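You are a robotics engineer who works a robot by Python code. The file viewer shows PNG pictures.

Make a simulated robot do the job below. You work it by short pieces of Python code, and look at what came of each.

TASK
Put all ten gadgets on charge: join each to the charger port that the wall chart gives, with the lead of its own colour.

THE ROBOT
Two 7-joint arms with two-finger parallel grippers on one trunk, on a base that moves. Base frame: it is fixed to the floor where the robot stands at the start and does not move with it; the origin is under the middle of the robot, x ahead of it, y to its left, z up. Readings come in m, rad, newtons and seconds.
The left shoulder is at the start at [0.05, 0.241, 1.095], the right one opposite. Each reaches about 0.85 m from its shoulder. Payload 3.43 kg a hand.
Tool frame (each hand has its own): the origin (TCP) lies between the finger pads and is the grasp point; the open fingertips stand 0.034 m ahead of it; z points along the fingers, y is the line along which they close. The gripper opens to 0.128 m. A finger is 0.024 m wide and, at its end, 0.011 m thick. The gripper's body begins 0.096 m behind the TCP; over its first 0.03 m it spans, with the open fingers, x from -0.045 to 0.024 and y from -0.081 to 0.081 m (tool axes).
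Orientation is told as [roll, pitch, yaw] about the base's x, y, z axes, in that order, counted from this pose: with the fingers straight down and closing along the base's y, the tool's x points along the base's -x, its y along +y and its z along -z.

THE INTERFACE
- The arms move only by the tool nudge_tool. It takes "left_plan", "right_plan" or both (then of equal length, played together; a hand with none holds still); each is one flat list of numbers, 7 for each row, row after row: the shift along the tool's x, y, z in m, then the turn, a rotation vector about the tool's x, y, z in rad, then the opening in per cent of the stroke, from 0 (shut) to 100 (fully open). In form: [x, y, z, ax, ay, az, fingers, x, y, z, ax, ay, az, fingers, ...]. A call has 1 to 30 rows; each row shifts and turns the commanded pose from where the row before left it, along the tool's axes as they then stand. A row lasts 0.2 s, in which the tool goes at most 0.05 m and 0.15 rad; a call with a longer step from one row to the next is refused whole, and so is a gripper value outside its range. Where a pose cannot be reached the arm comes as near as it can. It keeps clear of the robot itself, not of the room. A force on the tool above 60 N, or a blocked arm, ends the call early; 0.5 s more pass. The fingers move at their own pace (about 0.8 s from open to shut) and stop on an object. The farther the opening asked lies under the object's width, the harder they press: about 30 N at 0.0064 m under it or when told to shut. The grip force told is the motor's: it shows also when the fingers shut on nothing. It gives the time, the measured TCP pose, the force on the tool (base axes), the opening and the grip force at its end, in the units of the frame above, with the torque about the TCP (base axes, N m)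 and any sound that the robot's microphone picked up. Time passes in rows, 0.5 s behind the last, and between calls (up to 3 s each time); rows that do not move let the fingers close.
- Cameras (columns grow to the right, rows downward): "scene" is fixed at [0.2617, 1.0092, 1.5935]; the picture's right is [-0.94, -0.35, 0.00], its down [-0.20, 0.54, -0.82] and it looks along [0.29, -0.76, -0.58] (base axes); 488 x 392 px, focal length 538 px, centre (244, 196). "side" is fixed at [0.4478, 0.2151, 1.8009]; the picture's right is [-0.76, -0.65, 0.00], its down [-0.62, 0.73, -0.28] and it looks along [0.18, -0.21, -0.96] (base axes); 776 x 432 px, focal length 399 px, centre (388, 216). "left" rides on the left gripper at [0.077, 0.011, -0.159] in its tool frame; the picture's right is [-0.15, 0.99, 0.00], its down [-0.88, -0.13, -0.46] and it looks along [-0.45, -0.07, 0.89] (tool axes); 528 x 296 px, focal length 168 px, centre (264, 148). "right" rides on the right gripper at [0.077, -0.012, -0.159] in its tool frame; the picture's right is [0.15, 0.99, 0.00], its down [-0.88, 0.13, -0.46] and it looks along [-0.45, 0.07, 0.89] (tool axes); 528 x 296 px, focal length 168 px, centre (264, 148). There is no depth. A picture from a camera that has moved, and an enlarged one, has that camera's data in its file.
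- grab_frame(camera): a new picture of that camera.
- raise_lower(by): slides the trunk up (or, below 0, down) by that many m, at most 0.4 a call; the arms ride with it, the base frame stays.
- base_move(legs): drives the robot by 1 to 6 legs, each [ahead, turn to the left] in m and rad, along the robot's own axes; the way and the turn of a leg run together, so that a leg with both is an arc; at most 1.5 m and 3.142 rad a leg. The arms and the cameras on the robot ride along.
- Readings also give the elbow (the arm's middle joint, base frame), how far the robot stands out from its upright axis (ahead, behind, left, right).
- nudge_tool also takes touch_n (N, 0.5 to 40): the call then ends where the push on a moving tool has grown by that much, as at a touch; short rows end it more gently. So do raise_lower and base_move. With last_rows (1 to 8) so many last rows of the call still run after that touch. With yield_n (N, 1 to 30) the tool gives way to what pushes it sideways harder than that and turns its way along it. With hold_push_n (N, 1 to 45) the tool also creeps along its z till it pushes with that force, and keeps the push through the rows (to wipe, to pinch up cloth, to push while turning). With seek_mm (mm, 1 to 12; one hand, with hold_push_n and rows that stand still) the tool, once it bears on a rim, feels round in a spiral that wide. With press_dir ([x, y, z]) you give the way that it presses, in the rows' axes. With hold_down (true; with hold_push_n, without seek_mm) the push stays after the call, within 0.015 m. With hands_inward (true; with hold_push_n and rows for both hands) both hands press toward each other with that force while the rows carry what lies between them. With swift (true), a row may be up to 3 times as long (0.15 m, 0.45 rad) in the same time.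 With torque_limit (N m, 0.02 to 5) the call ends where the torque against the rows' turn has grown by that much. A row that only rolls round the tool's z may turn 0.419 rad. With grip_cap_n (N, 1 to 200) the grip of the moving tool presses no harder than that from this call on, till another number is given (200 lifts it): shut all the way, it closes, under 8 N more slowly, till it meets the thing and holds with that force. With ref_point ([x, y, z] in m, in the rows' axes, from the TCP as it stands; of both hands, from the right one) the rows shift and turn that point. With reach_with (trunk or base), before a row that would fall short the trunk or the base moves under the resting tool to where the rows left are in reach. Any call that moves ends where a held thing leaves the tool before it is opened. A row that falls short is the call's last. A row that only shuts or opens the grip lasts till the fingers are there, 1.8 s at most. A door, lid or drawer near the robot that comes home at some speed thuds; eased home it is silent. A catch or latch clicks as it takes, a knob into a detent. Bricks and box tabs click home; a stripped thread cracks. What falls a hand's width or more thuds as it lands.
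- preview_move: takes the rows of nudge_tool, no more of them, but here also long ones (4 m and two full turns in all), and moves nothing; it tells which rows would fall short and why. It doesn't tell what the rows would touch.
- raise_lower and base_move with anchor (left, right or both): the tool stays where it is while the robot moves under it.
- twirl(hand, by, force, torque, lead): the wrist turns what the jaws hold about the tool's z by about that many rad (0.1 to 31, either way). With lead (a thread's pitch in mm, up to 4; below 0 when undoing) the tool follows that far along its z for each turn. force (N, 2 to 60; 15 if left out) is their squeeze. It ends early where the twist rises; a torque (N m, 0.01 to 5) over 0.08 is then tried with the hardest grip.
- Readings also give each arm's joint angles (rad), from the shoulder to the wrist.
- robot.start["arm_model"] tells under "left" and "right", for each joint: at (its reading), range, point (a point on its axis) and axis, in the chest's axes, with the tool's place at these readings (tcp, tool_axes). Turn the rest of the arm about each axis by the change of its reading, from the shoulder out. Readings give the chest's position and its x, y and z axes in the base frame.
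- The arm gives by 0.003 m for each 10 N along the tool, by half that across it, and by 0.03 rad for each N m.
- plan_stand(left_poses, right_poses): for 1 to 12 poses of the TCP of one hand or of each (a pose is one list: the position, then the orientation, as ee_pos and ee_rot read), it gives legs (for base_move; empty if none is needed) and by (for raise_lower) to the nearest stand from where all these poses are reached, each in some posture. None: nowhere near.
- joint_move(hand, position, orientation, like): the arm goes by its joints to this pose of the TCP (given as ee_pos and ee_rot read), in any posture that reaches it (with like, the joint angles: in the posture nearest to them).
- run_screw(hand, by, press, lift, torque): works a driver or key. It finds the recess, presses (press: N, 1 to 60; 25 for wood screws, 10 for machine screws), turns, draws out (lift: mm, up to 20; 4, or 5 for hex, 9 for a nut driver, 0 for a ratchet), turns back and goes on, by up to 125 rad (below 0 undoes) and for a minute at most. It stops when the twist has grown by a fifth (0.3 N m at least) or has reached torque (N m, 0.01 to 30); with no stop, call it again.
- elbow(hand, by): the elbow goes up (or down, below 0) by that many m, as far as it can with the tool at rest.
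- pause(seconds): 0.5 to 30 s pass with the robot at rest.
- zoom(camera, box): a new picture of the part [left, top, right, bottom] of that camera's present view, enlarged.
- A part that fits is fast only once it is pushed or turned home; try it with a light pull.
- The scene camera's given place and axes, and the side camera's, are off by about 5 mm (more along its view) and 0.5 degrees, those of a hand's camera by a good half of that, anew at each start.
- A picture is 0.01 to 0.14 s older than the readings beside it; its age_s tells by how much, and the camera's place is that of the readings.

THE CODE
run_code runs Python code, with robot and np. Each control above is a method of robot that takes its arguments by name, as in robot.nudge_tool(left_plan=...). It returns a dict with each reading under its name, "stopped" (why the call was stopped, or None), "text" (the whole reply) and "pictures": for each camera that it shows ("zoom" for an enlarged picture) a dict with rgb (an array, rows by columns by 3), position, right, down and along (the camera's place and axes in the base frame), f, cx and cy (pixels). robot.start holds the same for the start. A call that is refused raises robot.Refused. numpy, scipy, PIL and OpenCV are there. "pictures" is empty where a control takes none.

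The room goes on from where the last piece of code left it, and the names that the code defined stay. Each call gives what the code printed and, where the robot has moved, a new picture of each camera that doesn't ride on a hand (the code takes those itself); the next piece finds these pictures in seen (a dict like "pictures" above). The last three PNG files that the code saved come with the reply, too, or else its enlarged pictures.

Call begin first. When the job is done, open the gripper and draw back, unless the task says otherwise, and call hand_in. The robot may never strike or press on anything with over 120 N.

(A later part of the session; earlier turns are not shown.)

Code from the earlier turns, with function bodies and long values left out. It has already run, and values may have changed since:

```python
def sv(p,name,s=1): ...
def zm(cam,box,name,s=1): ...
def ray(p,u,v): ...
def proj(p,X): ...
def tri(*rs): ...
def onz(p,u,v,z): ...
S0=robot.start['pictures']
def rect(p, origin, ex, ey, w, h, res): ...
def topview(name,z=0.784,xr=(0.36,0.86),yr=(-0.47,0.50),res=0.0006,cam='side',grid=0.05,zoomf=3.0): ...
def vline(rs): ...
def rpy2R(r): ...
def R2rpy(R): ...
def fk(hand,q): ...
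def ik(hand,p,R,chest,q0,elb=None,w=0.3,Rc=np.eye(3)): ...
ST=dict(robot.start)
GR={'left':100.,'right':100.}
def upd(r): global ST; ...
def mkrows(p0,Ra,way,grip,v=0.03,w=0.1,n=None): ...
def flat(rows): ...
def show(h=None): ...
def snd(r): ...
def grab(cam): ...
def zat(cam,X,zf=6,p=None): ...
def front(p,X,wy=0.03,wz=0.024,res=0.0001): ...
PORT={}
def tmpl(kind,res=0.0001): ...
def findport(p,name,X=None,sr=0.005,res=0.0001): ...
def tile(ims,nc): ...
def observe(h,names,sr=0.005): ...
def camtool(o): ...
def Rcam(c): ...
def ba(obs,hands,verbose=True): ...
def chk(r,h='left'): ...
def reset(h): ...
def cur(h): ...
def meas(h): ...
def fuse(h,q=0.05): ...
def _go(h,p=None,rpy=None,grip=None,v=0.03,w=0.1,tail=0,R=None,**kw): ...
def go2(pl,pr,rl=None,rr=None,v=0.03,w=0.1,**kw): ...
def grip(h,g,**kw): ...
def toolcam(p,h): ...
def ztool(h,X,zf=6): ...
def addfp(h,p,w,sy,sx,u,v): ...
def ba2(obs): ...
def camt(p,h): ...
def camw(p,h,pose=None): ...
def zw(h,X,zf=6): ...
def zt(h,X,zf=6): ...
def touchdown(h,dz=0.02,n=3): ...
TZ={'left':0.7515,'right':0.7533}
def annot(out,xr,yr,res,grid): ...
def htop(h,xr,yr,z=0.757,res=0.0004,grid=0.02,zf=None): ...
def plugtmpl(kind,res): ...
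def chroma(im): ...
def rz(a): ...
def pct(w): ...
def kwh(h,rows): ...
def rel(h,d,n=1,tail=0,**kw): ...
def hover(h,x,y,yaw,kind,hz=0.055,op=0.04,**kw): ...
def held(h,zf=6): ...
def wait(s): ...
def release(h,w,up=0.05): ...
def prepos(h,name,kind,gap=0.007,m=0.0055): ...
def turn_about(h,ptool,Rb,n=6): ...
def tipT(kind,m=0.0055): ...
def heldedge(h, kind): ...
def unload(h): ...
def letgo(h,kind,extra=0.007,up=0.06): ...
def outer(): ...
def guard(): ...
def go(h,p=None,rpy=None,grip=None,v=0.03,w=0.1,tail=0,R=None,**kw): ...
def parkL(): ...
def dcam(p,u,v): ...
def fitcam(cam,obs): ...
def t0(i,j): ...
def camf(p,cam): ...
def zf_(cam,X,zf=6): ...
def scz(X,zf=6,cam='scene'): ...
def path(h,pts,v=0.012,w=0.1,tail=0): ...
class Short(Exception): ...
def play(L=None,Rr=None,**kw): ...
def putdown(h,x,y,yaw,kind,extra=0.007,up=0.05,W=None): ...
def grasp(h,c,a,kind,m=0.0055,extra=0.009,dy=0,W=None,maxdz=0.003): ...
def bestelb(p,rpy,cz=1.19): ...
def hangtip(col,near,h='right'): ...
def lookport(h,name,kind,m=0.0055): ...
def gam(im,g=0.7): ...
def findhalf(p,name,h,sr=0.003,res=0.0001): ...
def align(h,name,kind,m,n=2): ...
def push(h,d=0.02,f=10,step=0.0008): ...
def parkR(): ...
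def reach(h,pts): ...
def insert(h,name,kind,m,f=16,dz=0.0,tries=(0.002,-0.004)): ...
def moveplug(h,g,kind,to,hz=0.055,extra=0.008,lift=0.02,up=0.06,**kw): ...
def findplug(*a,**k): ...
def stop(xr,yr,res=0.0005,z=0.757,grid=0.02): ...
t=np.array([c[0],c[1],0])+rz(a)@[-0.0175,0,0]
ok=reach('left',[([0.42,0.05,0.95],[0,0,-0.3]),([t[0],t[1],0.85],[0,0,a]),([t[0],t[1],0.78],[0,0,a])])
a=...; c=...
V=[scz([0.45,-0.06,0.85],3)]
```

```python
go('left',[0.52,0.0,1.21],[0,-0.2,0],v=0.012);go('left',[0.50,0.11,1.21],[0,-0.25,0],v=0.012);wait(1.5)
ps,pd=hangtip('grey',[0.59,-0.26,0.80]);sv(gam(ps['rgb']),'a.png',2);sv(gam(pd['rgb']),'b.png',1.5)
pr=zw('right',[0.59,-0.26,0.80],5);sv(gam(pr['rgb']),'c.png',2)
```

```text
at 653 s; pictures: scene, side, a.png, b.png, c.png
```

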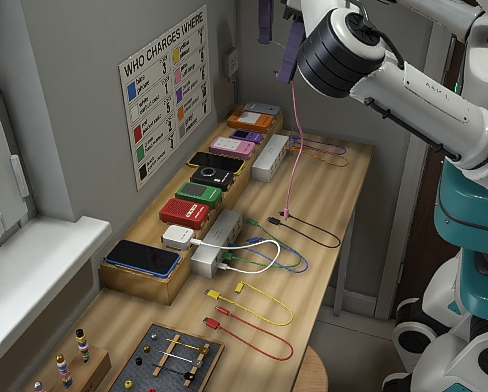

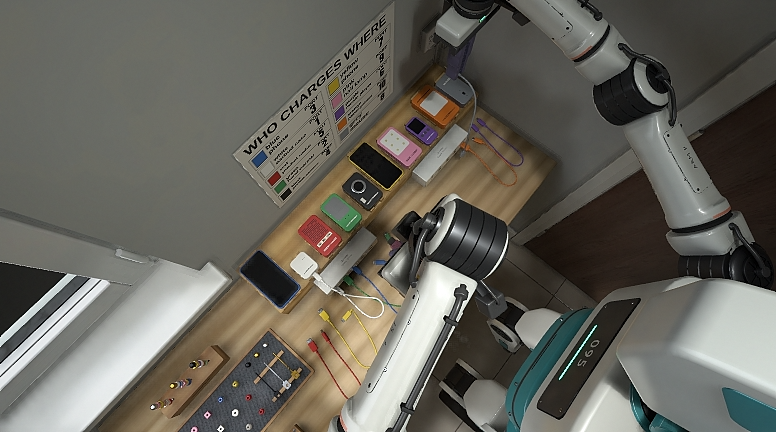

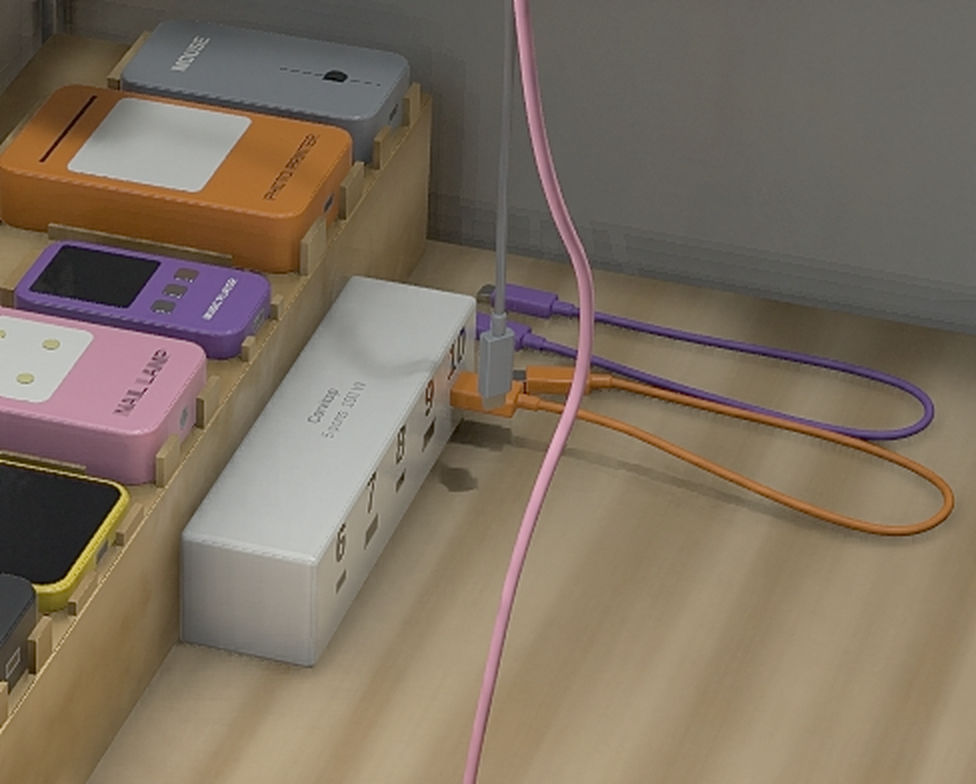

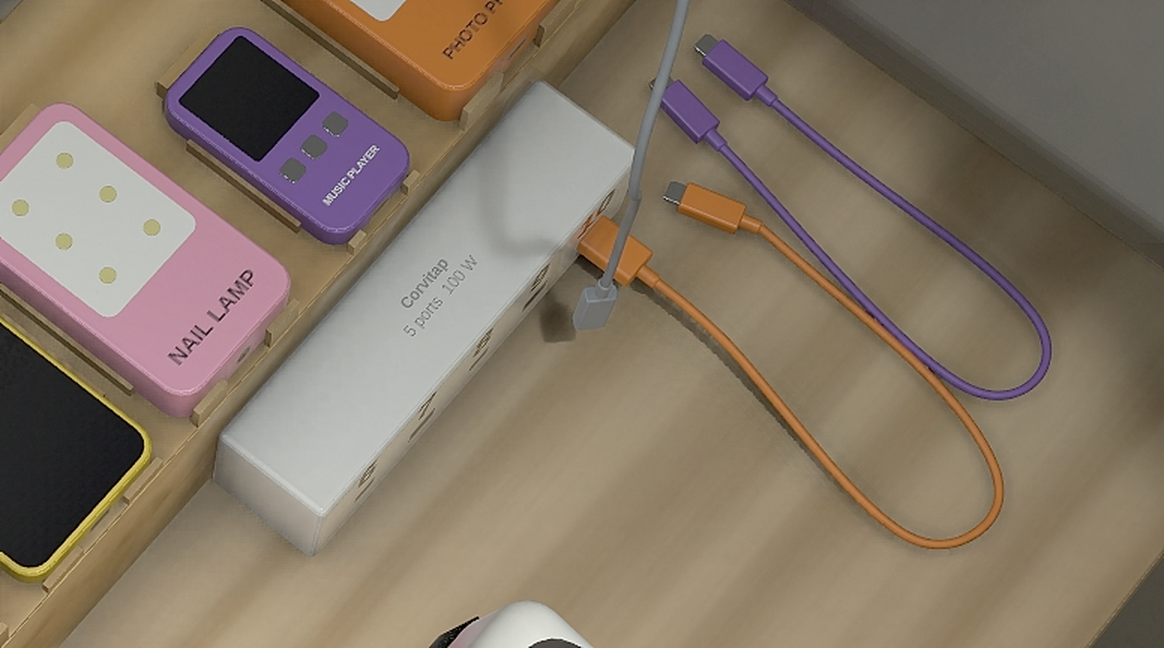

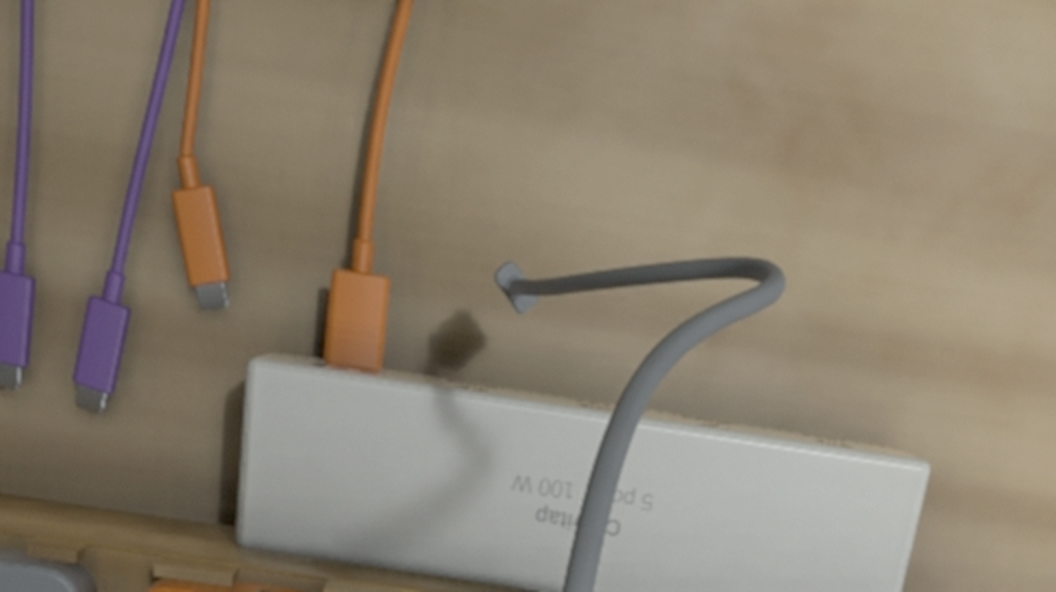

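```python
tip,e=tri(ray(ps,495/2,407/2),ray(pd,585/1.5,332/1.5),ray(pr,508/2,286/2));P=cur('right')[0];off=tip-P;print(tip,e,off)
T=np.array([0.585,-0.276,0.752])-off
go('right',T+[0.002,-0.002,0.016],[0,0,0],v=0.006);wait(1)
path('right',[(T+[-0.002,0.003,0.0],[0,0,0]),(T+[-0.042,0.045,-0.036],[0,0,0])],v=0.012);print(ST['right_elbow'],outer())
V=[scz([0.56,-0.26,0.78],5)]
go('right',[0.62,-0.235,0.98],[0,0,0],v=0.012);print(ST['right_elbow'],outer())
V.append(scz([0.56,-0.26,0.78],5))
go('right',[0.60,-0.237,0.89],[0,0,0],v=0.012)
go('right',[0.578,-0.237,0.83],[0,0,0],v=0.012);print(ST['right_elbow'],outer())
V.append(scz([0.56,-0.26,0.78],5));sv(gam(tile(V,3)),'a.png',1.1)
sv(gam(htop('right',(0.44,0.64),(-0.40,-0.16),res=0.0003)),'b.png')
```

```text
[ 0.5885 -0.2644  0.7908] [0.000862557688507647, 0.0016610390409765525, 0.001025108799688837] [-0.0793 -0.0093 -0.344 ]
[0.3646, -0.3569, 1.2091] -0.4191
[0.3604, -0.3595, 1.1223] -0.4261
[0.3057, -0.3157, 0.973] -0.3801
at 677 s; pictures: scene, side, a.png, b.png
```

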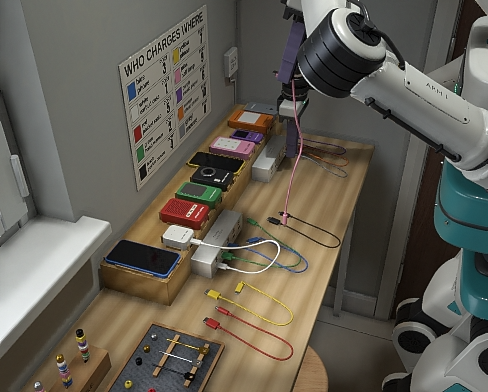

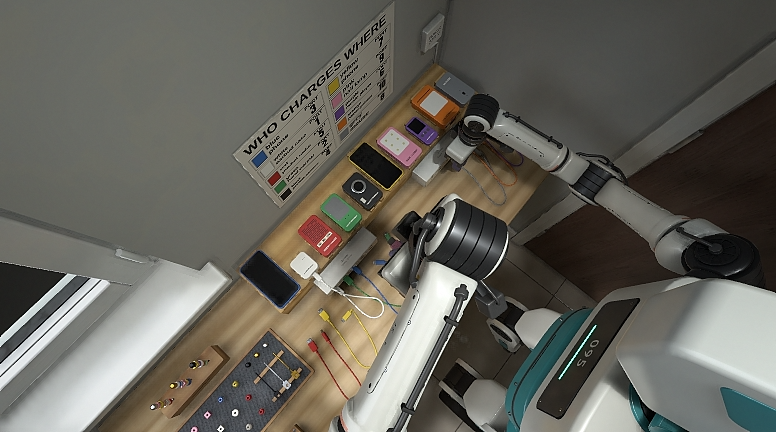

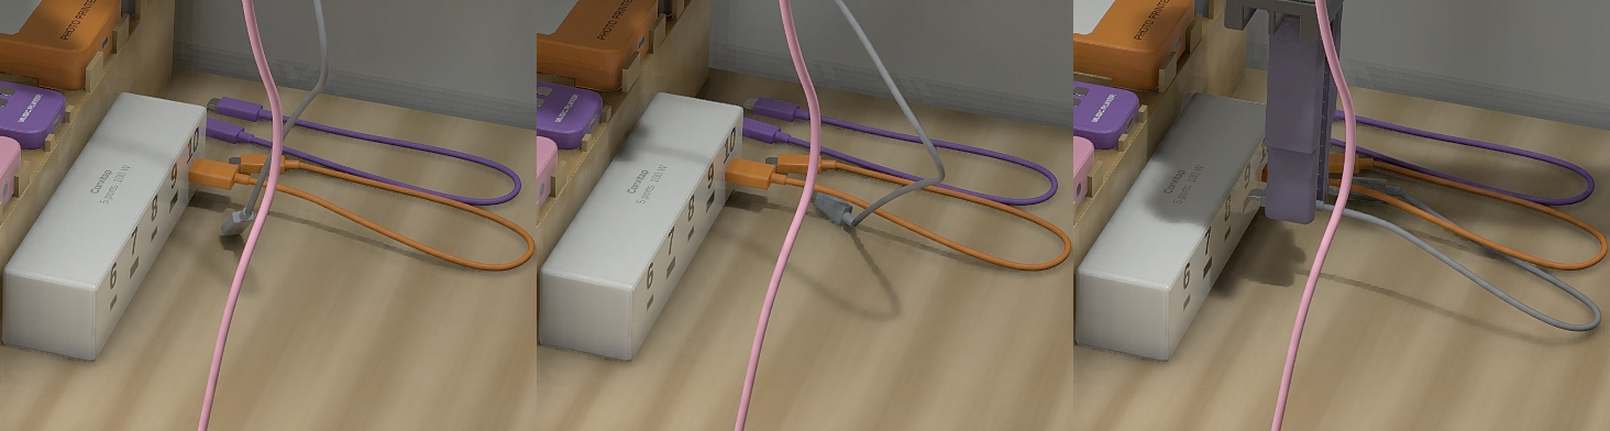

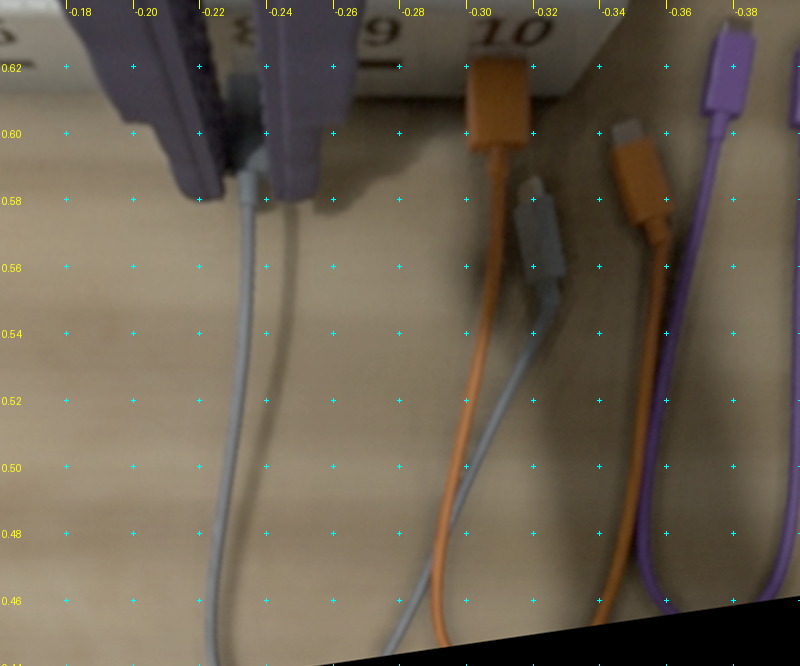

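```python
V=[]
for y in(-0.17,-0.12,-0.08):
    go('right',[0.57,y,0.81],[0,0,0],v=0.008)
    V.append(gam(htop('right',(0.42,0.64),(-0.38,-0.06),res=0.0006)))
sv(tile(V,3),'a.png')
sv(gam(scz([0.53,-0.25,0.77],4)),'b.png',2)
```

```text
at 687 s; pictures: scene, side, a.png, b.png
```

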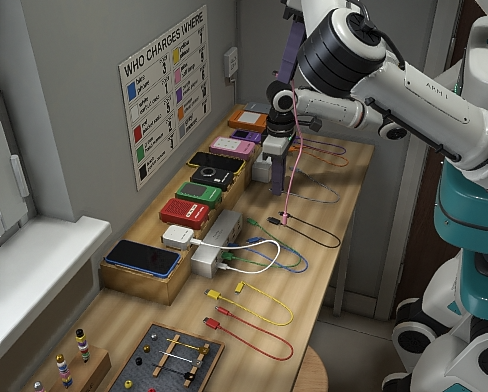

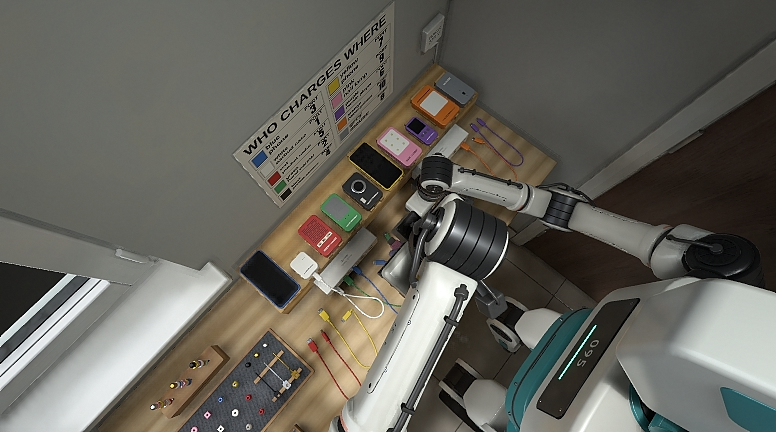

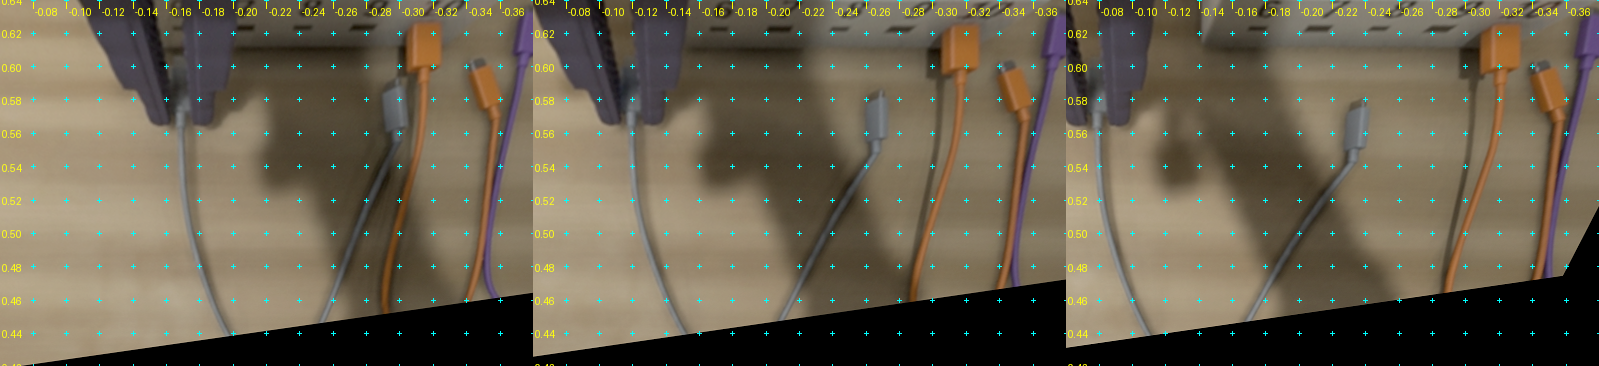

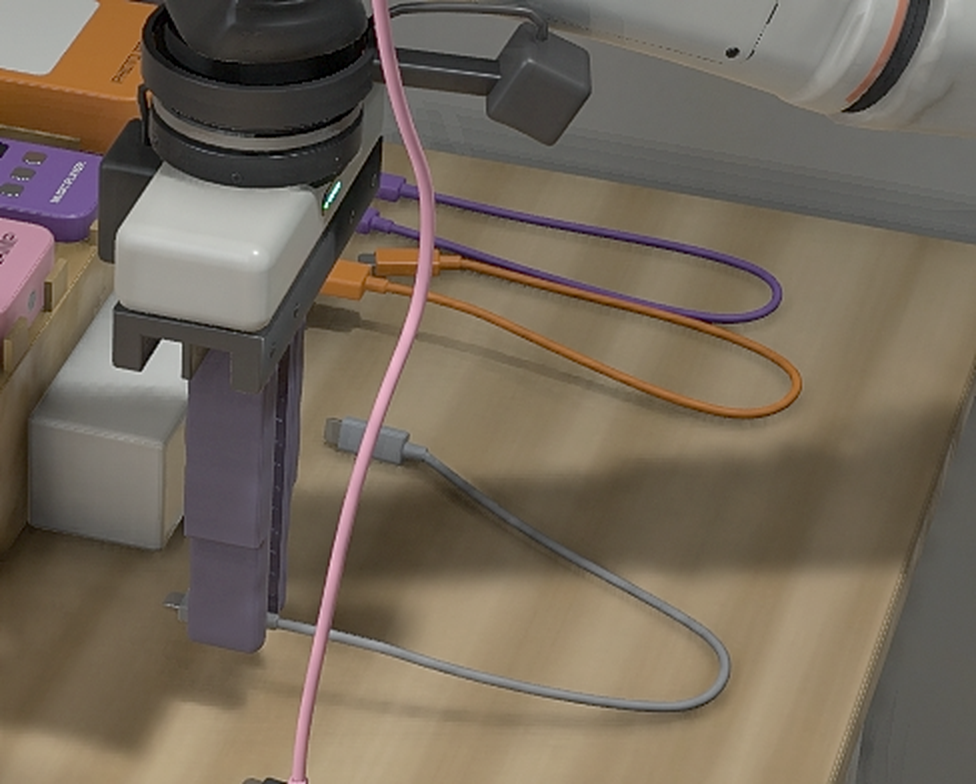

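```python
go('right',[0.565,-0.165,0.805],[0,0,0],v=0.006)
putdown('right',0.565,-0.165,0,'C',extra=0.007,up=0.06)
go('right',[0.575,-0.245,0.85],[0,0,0],grip=45,tail=1)
sv(gam(htop('right',(0.46,0.63),(-0.33,-0.12),res=0.0002,grid=0.01)),'b.png');sv(gam(scz([0.55,-0.23,0.77],6)),'c.png',2)
```

```text
putdown dz -0.0007 True
at 705 s; pictures: scene, side, b.png, c.png
```

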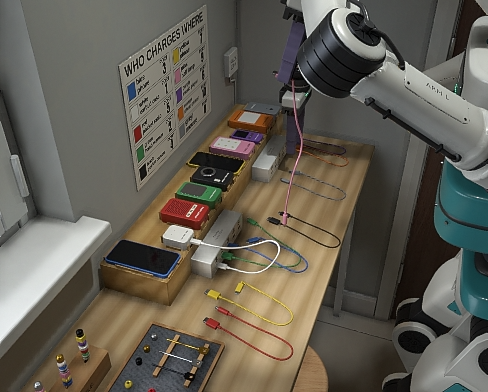

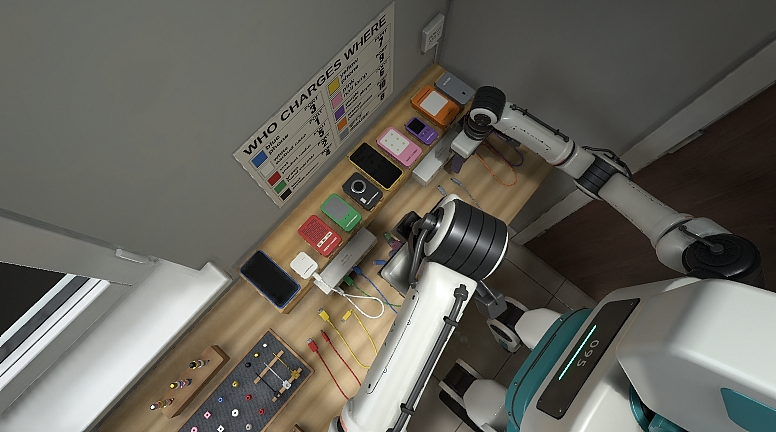

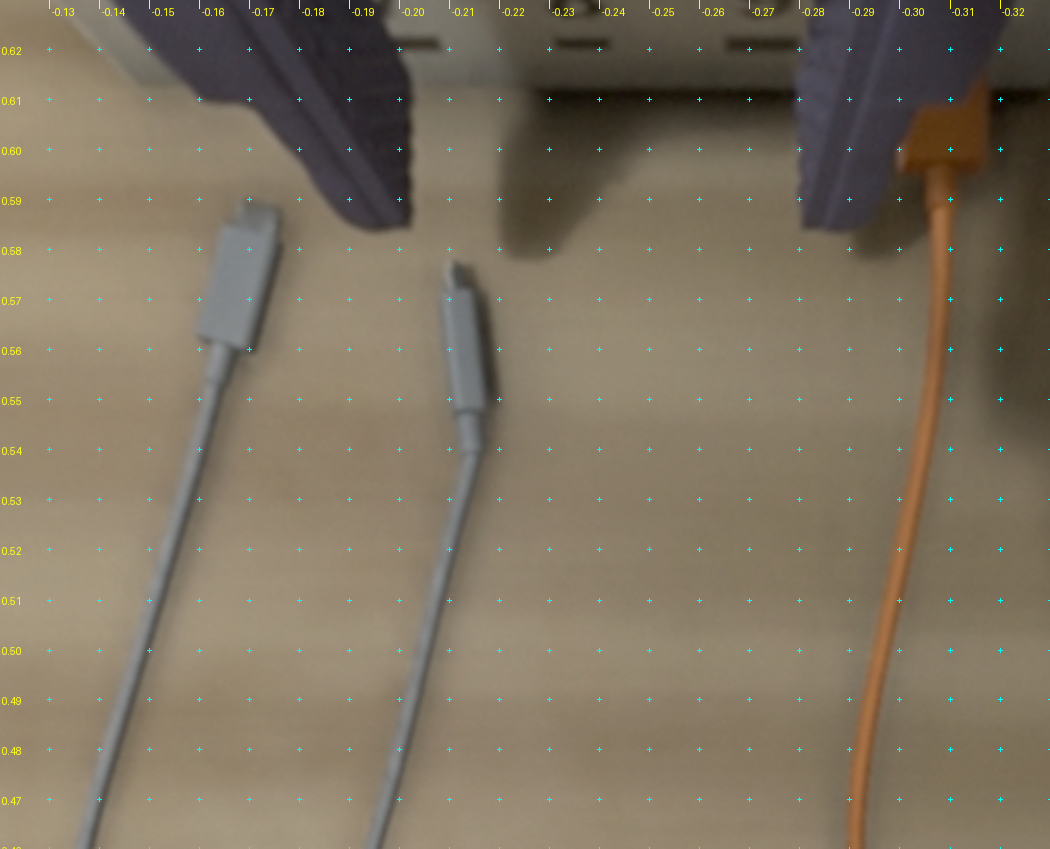

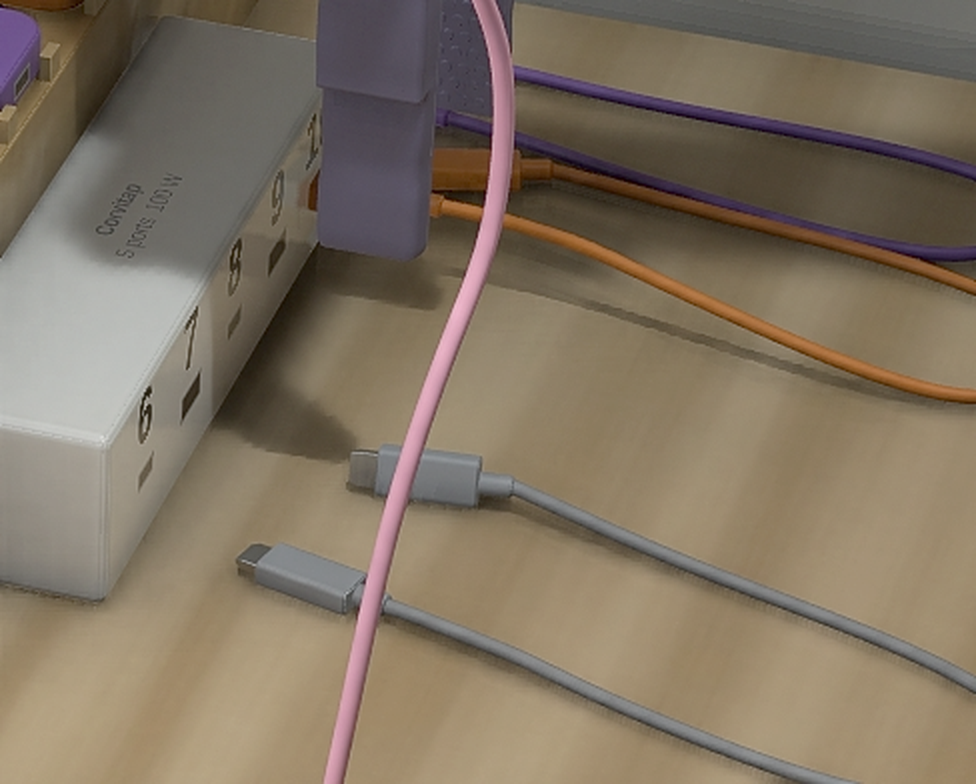

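```python
def topple(h,x,y,yaw,sg):
    zt_=TZ[h]+0.034-0.001;n=rz(yaw)@[0,sg,0]
    go(h,np.array([x,y,zt_+0.03])+n*0.004,[0,0,yaw],grip=pct(0.024),tail=2)
    r=go(h,np.array([x,y,zt_+0.0085])+n*0.004,[0,0,yaw],v=0.003,touch_n=2.5)
    if not r['stopped']: rel(h,n*0.016,10,tail=1)
    rel(h,[0,0,0.055],4)
topple('right',0.5585,-0.2135,0.13,-1)
grip('right',45)
sv(gam(htop('right',(0.46,0.63),(-0.33,-0.12),res=0.0003,grid=0.01)),'a.png')
go('right',[0.615,-0.30,0.88],[0,0,0],grip=40)
c,a,v=hover('right',0.618,-0.379,-0.17,'C',hz=0.07,op=0.045);sv(gam(v),'b.png',1.3);print(ST['right_elbow'],outer())
sv(gam(htop('right',(0.52,0.68),(-0.46,-0.28),res=0.0002,grid=0.01)),'c.png')
```

```text
plug [ 0.6312 -0.3813] -0.17 1.22
[0.329, -0.3371, 1.0242] -0.4431
at 721 s; pictures: scene, side, a.png, b.png, c.png
```

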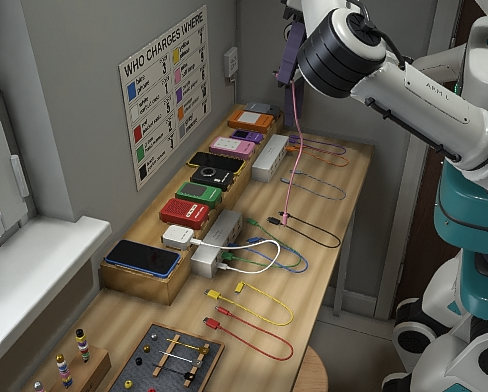

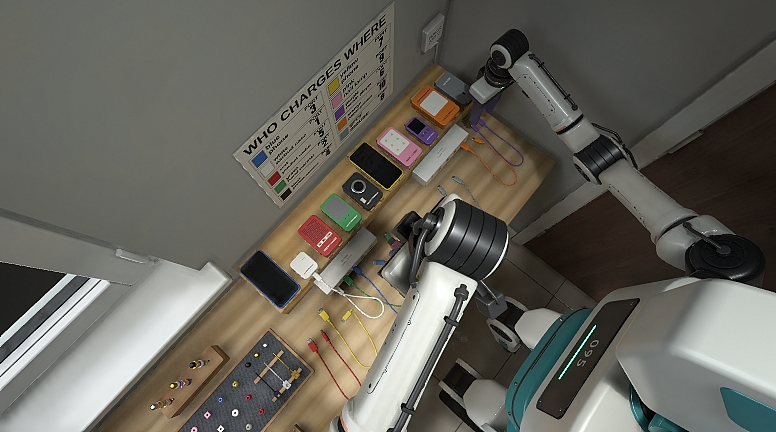

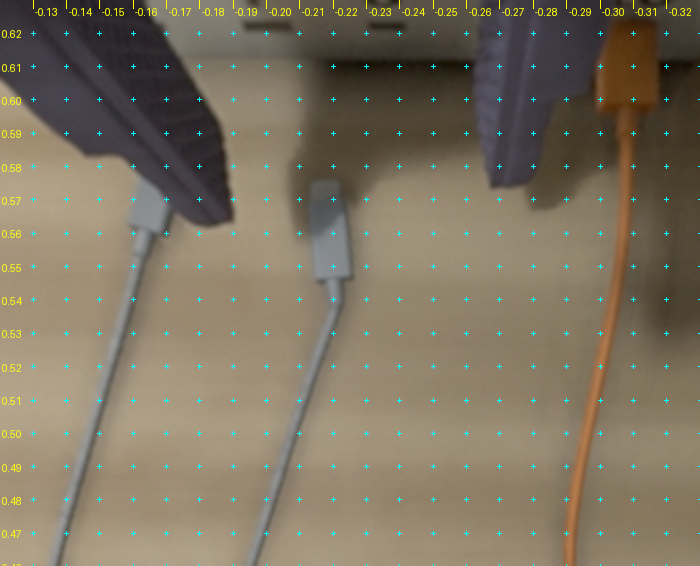

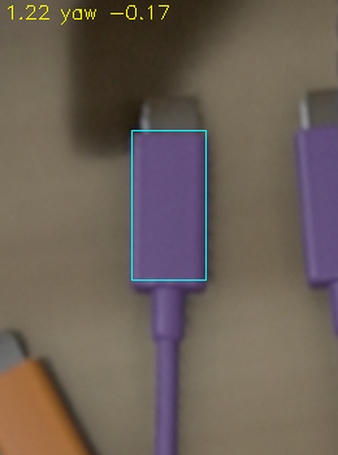

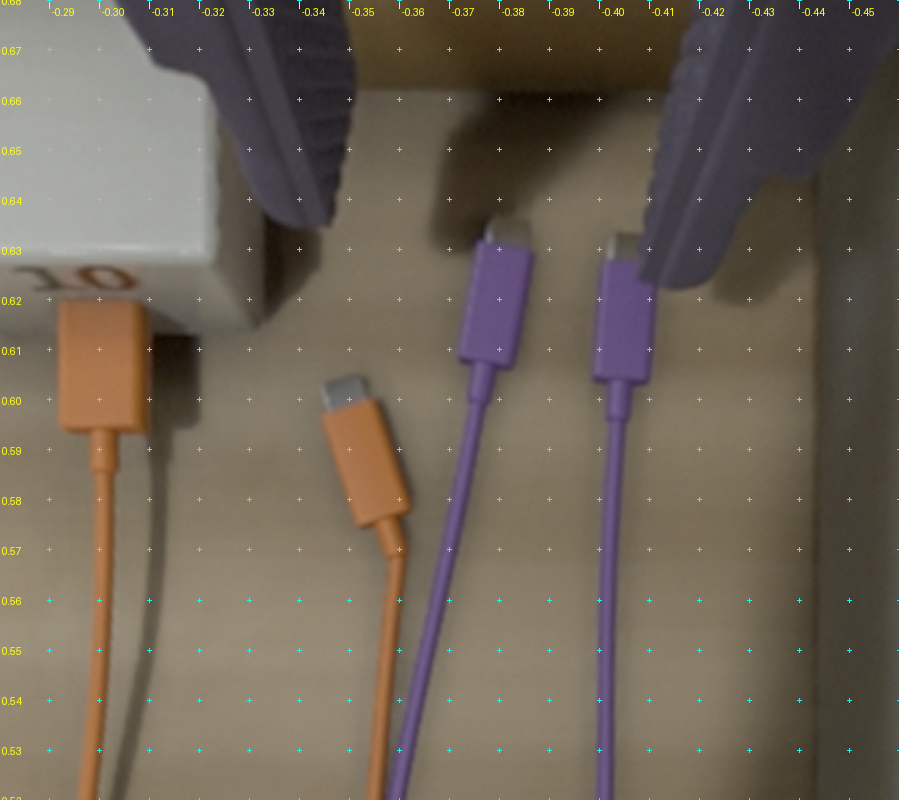

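```python
go('left',[0.49,0.12,1.26],[0,-0.35,0],v=0.012);go('left',[0.49,0.22,1.26],[0,-0.35,0],v=0.012)
assert grasp('right',c,a,'C',extra=0.006,dy=0.0007)
print(ST['right_elbow'],outer());V=[]
for q in [(0.615,-0.378,0.84),(0.63,-0.375,0.91),(0.65,-0.37,1.0)]:
    go('right',q,[0,0,-0.1],v=0.008);V.append(scz([0.56,-0.37,0.80],5));print(ST['right_elbow'],round(outer(),3))
go('right',[0.652,-0.368,1.10],[0,0,0],v=0.008);go('right',[0.64,-0.36,1.15],[0,0,0],v=0.008);wait(1);V.append(scz([0.56,-0.37,0.80],5));print(ST['right_elbow'],round(outer(),3))
sv(gam(tile(V,2)),'a.png',1.4)
```

```text
grasp: touch dz -0.0009 width 0.0112 force 29.8 [-0.7, -0.2, -0.4]
[0.3156, -0.3273, 1.0028] -0.4421
[0.3224, -0.3366, 1.0136] -0.44
[0.3502, -0.3347, 1.0484] -0.436
[0.3758, -0.339, 1.1218] -0.431
[0.3696, -0.341, 1.2613] -0.42
at 749 s; pictures: scene, side, a.png
```

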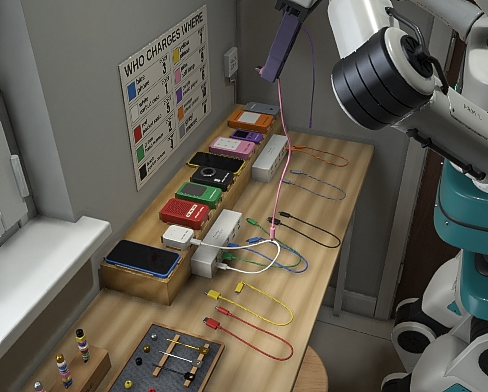

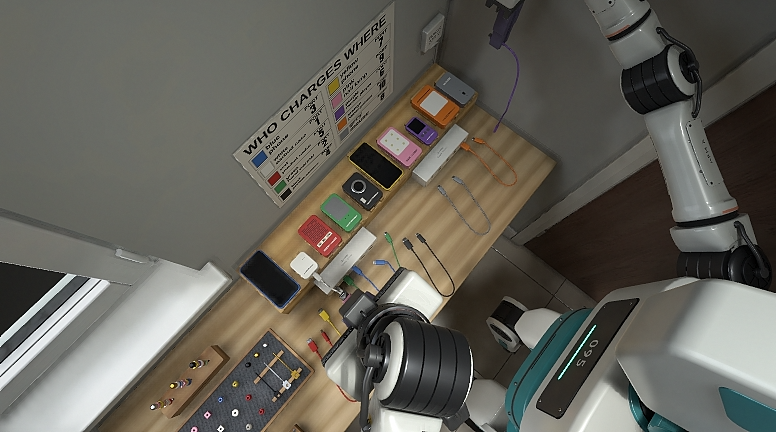

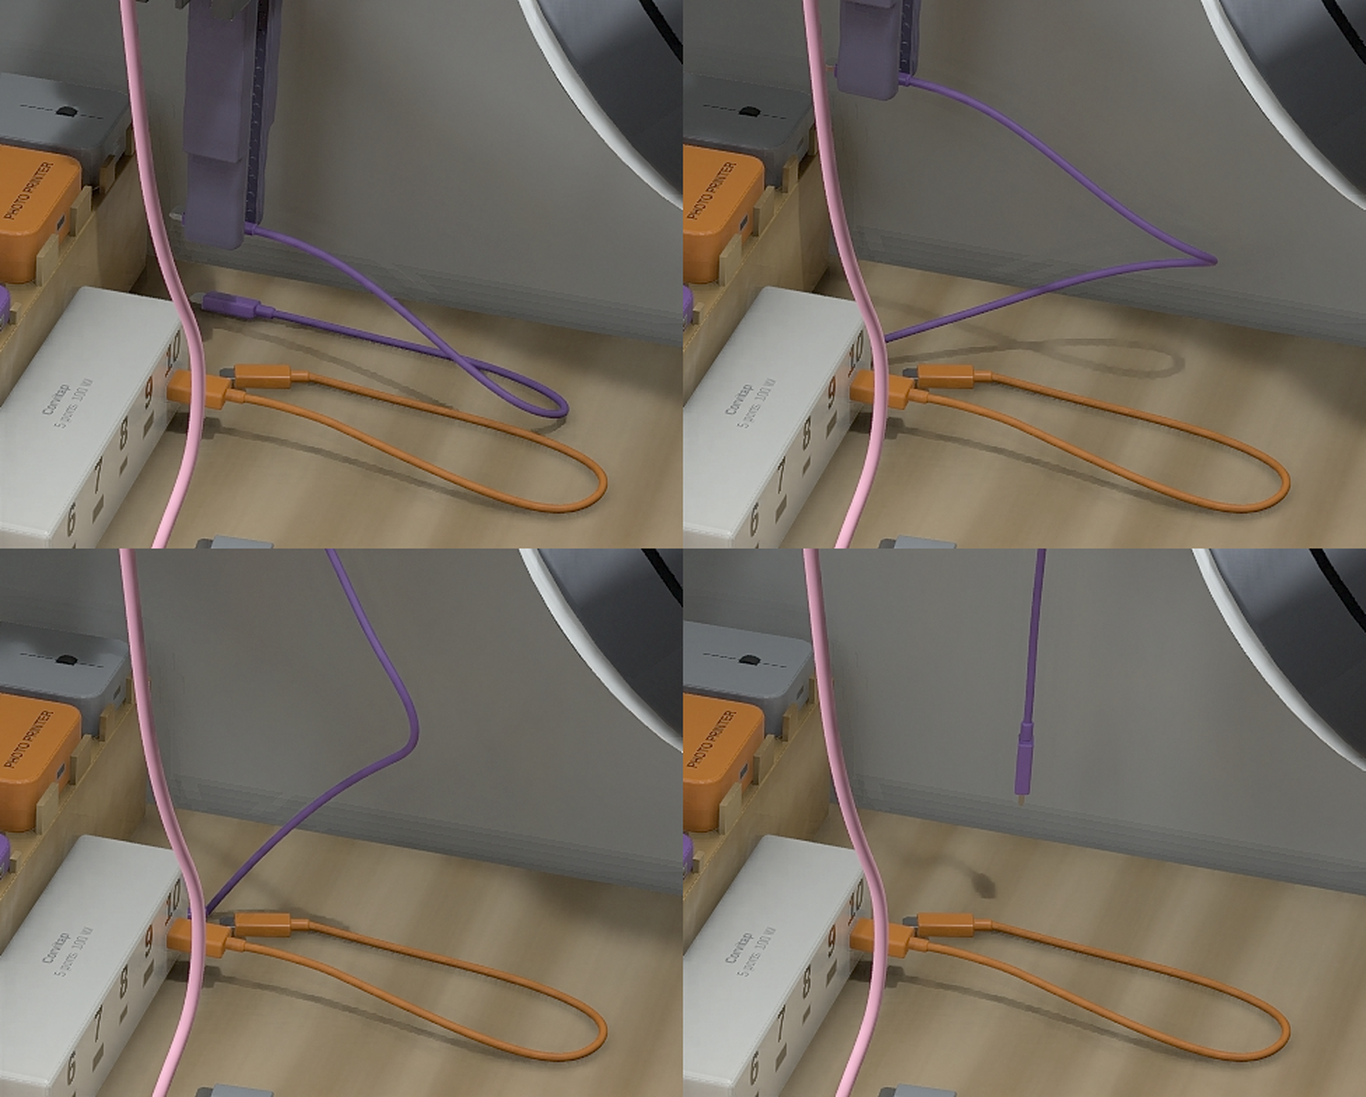

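```python
go('right',[0.65,-0.20,1.155],[0,0,0],v=0.012)
go('right',[0.675,-0.075,1.145],[0,-0.45,0],v=0.01);wait(2);print(ST['right_elbow'],outer())
ps,pd=hangtip('purple',[0.625,-0.09,0.80]);sv(gam(ps['rgb']),'a.png',2);sv(gam(pd['rgb']),'b.png',1.5)
```

```text
[0.3929, -0.2912, 1.2578] -0.35509999999999997
at 761 s; pictures: scene, side, a.png, b.png
```

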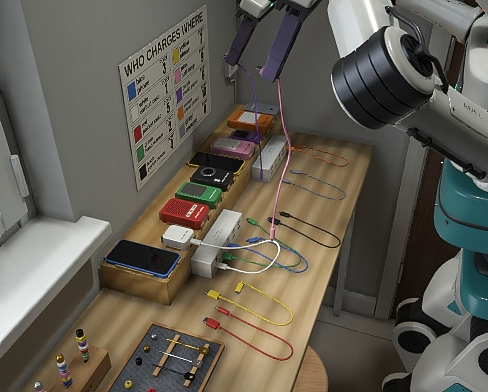

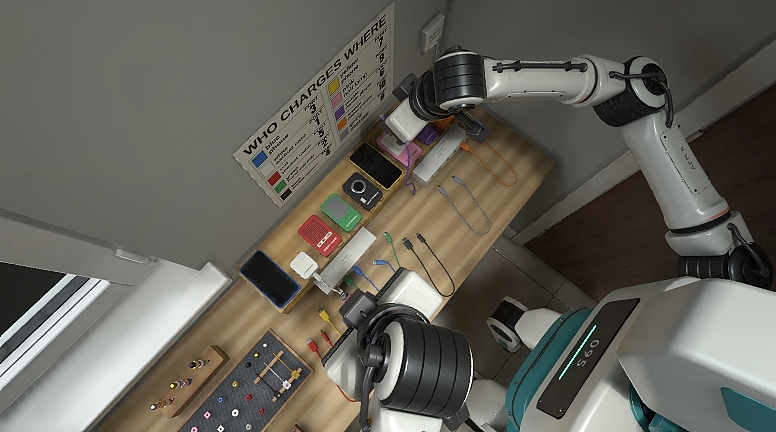

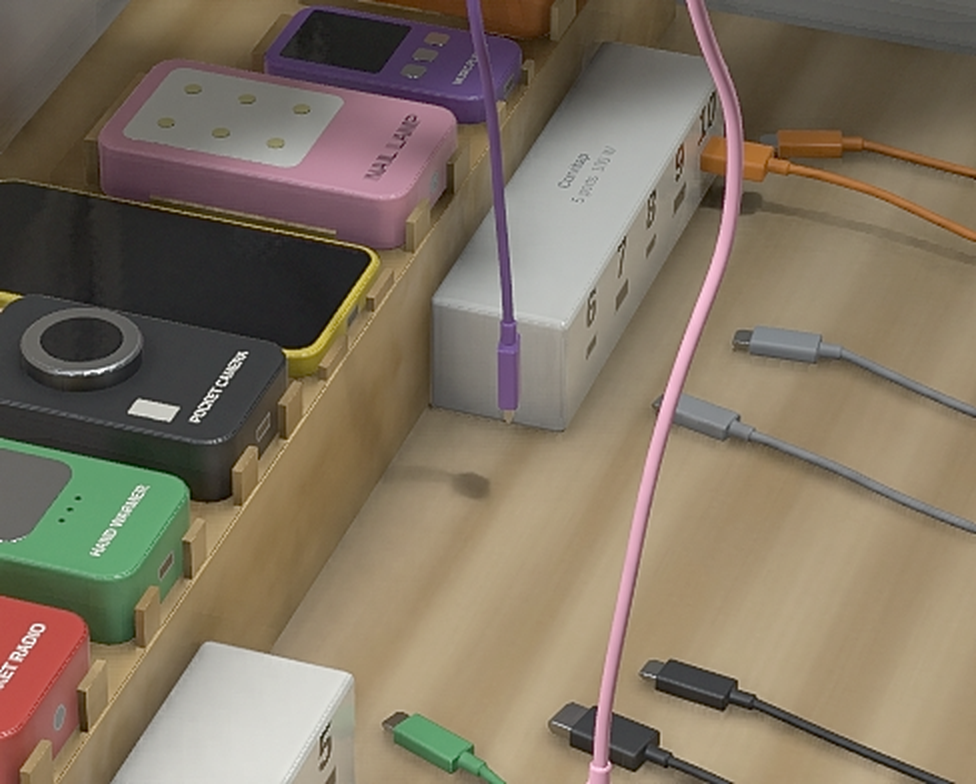

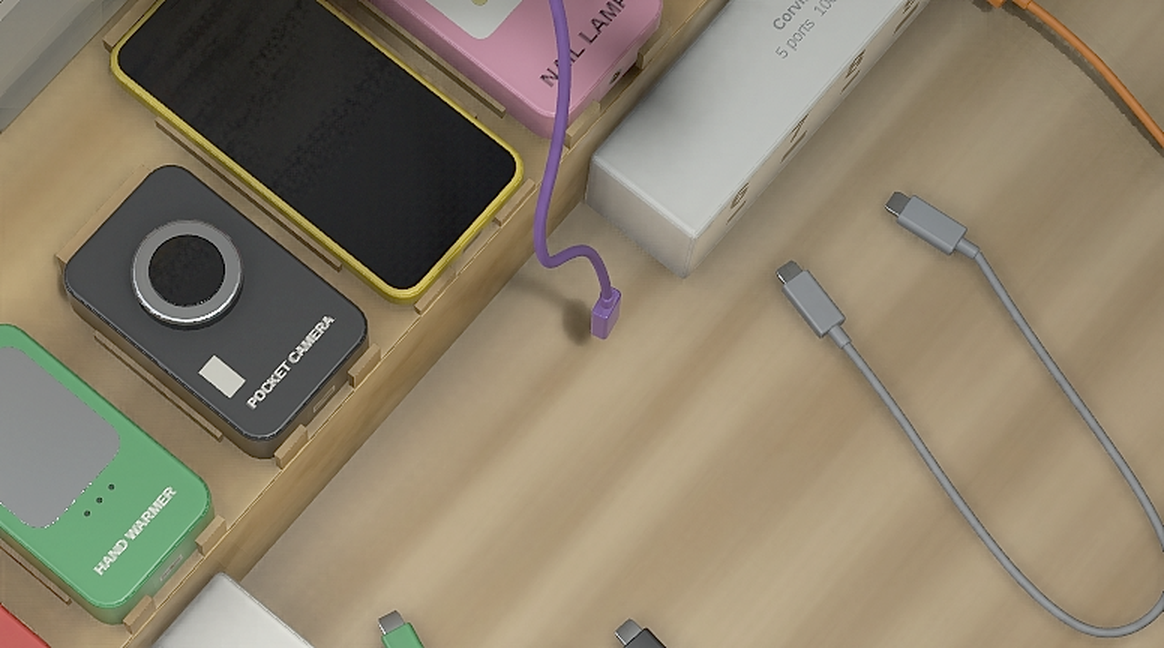

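```python
import inspect
show('left'); show('right')
print(PORT)
```

```text
left p [0.492  0.2189 1.2595] r [ 0.002 -0.352 -0.002] F [-0.2, 0.9, -0.1] T [0.02, -0.04, -0.04] w 0.015 gf 29.3 elb [0.2985 0.4693 1.3576] q [ 2.31  0.66 -1.51  1.71  1.92 -1.82  1.11]
right p [ 0.6743 -0.0737  1.144 ] r [-0.005 -0.446  0.001] F [-0.5, -0.1, -0.4] T [-0.01, 0.0, 0.0] w 0.0112 gf 29.8 elb [ 0.3929 -0.2912  1.2578] q [ 1.83  0.41 -1.4   1.31  1.37 -1.62  0.88]
{'P1': array([0.6154, 0.221 , 0.7699]), 'P2': array([0.6152, 0.1869, 0.7701]), 'P3': array([0.6152, 0.1529, 0.7702]), 'P4': array([0.6151, 0.1188, 0.7702]), 'P5': array([0.615 , 0.0848, 0.7703]), 'P6': array([ 0.6149, -0.169 ,  0.7703]), 'P7': array([ 0.6149, -0.2029,  0.7703]), 'P8': array([ 0.6149, -0.2367,  0.7703]), 'P9': array([ 0.6149, -0.2705,  0.7703]), 'P10': array([ 0.6149, -0.3044,  0.7703]), 'blue': array([0.6693, 0.3092, 0.8248]), 'white': array([0.6694, 0.231 , 0.8311]), 'red': array([0.6692, 0.1529, 0.8332]), 'green': array([0.6691, 0.0748, 0.8323]), 'black': array([ 0.6694, -0.0033,  0.8312]), 'yellow': array([ 0.6688, -0.0813,  0.8244]), 'pink': array([ 0.6688, -0.159 ,  0.8305]), 'purple': array([ 0.6688, -0.2366,  0.8255]), 'orange': array([ 0.6688, -0.3141,  0.8323]), 'grey': array([ 0.6688, -0.3921,  0.8306])}
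at 761 s; pictures: none, as the robot has not moved
```

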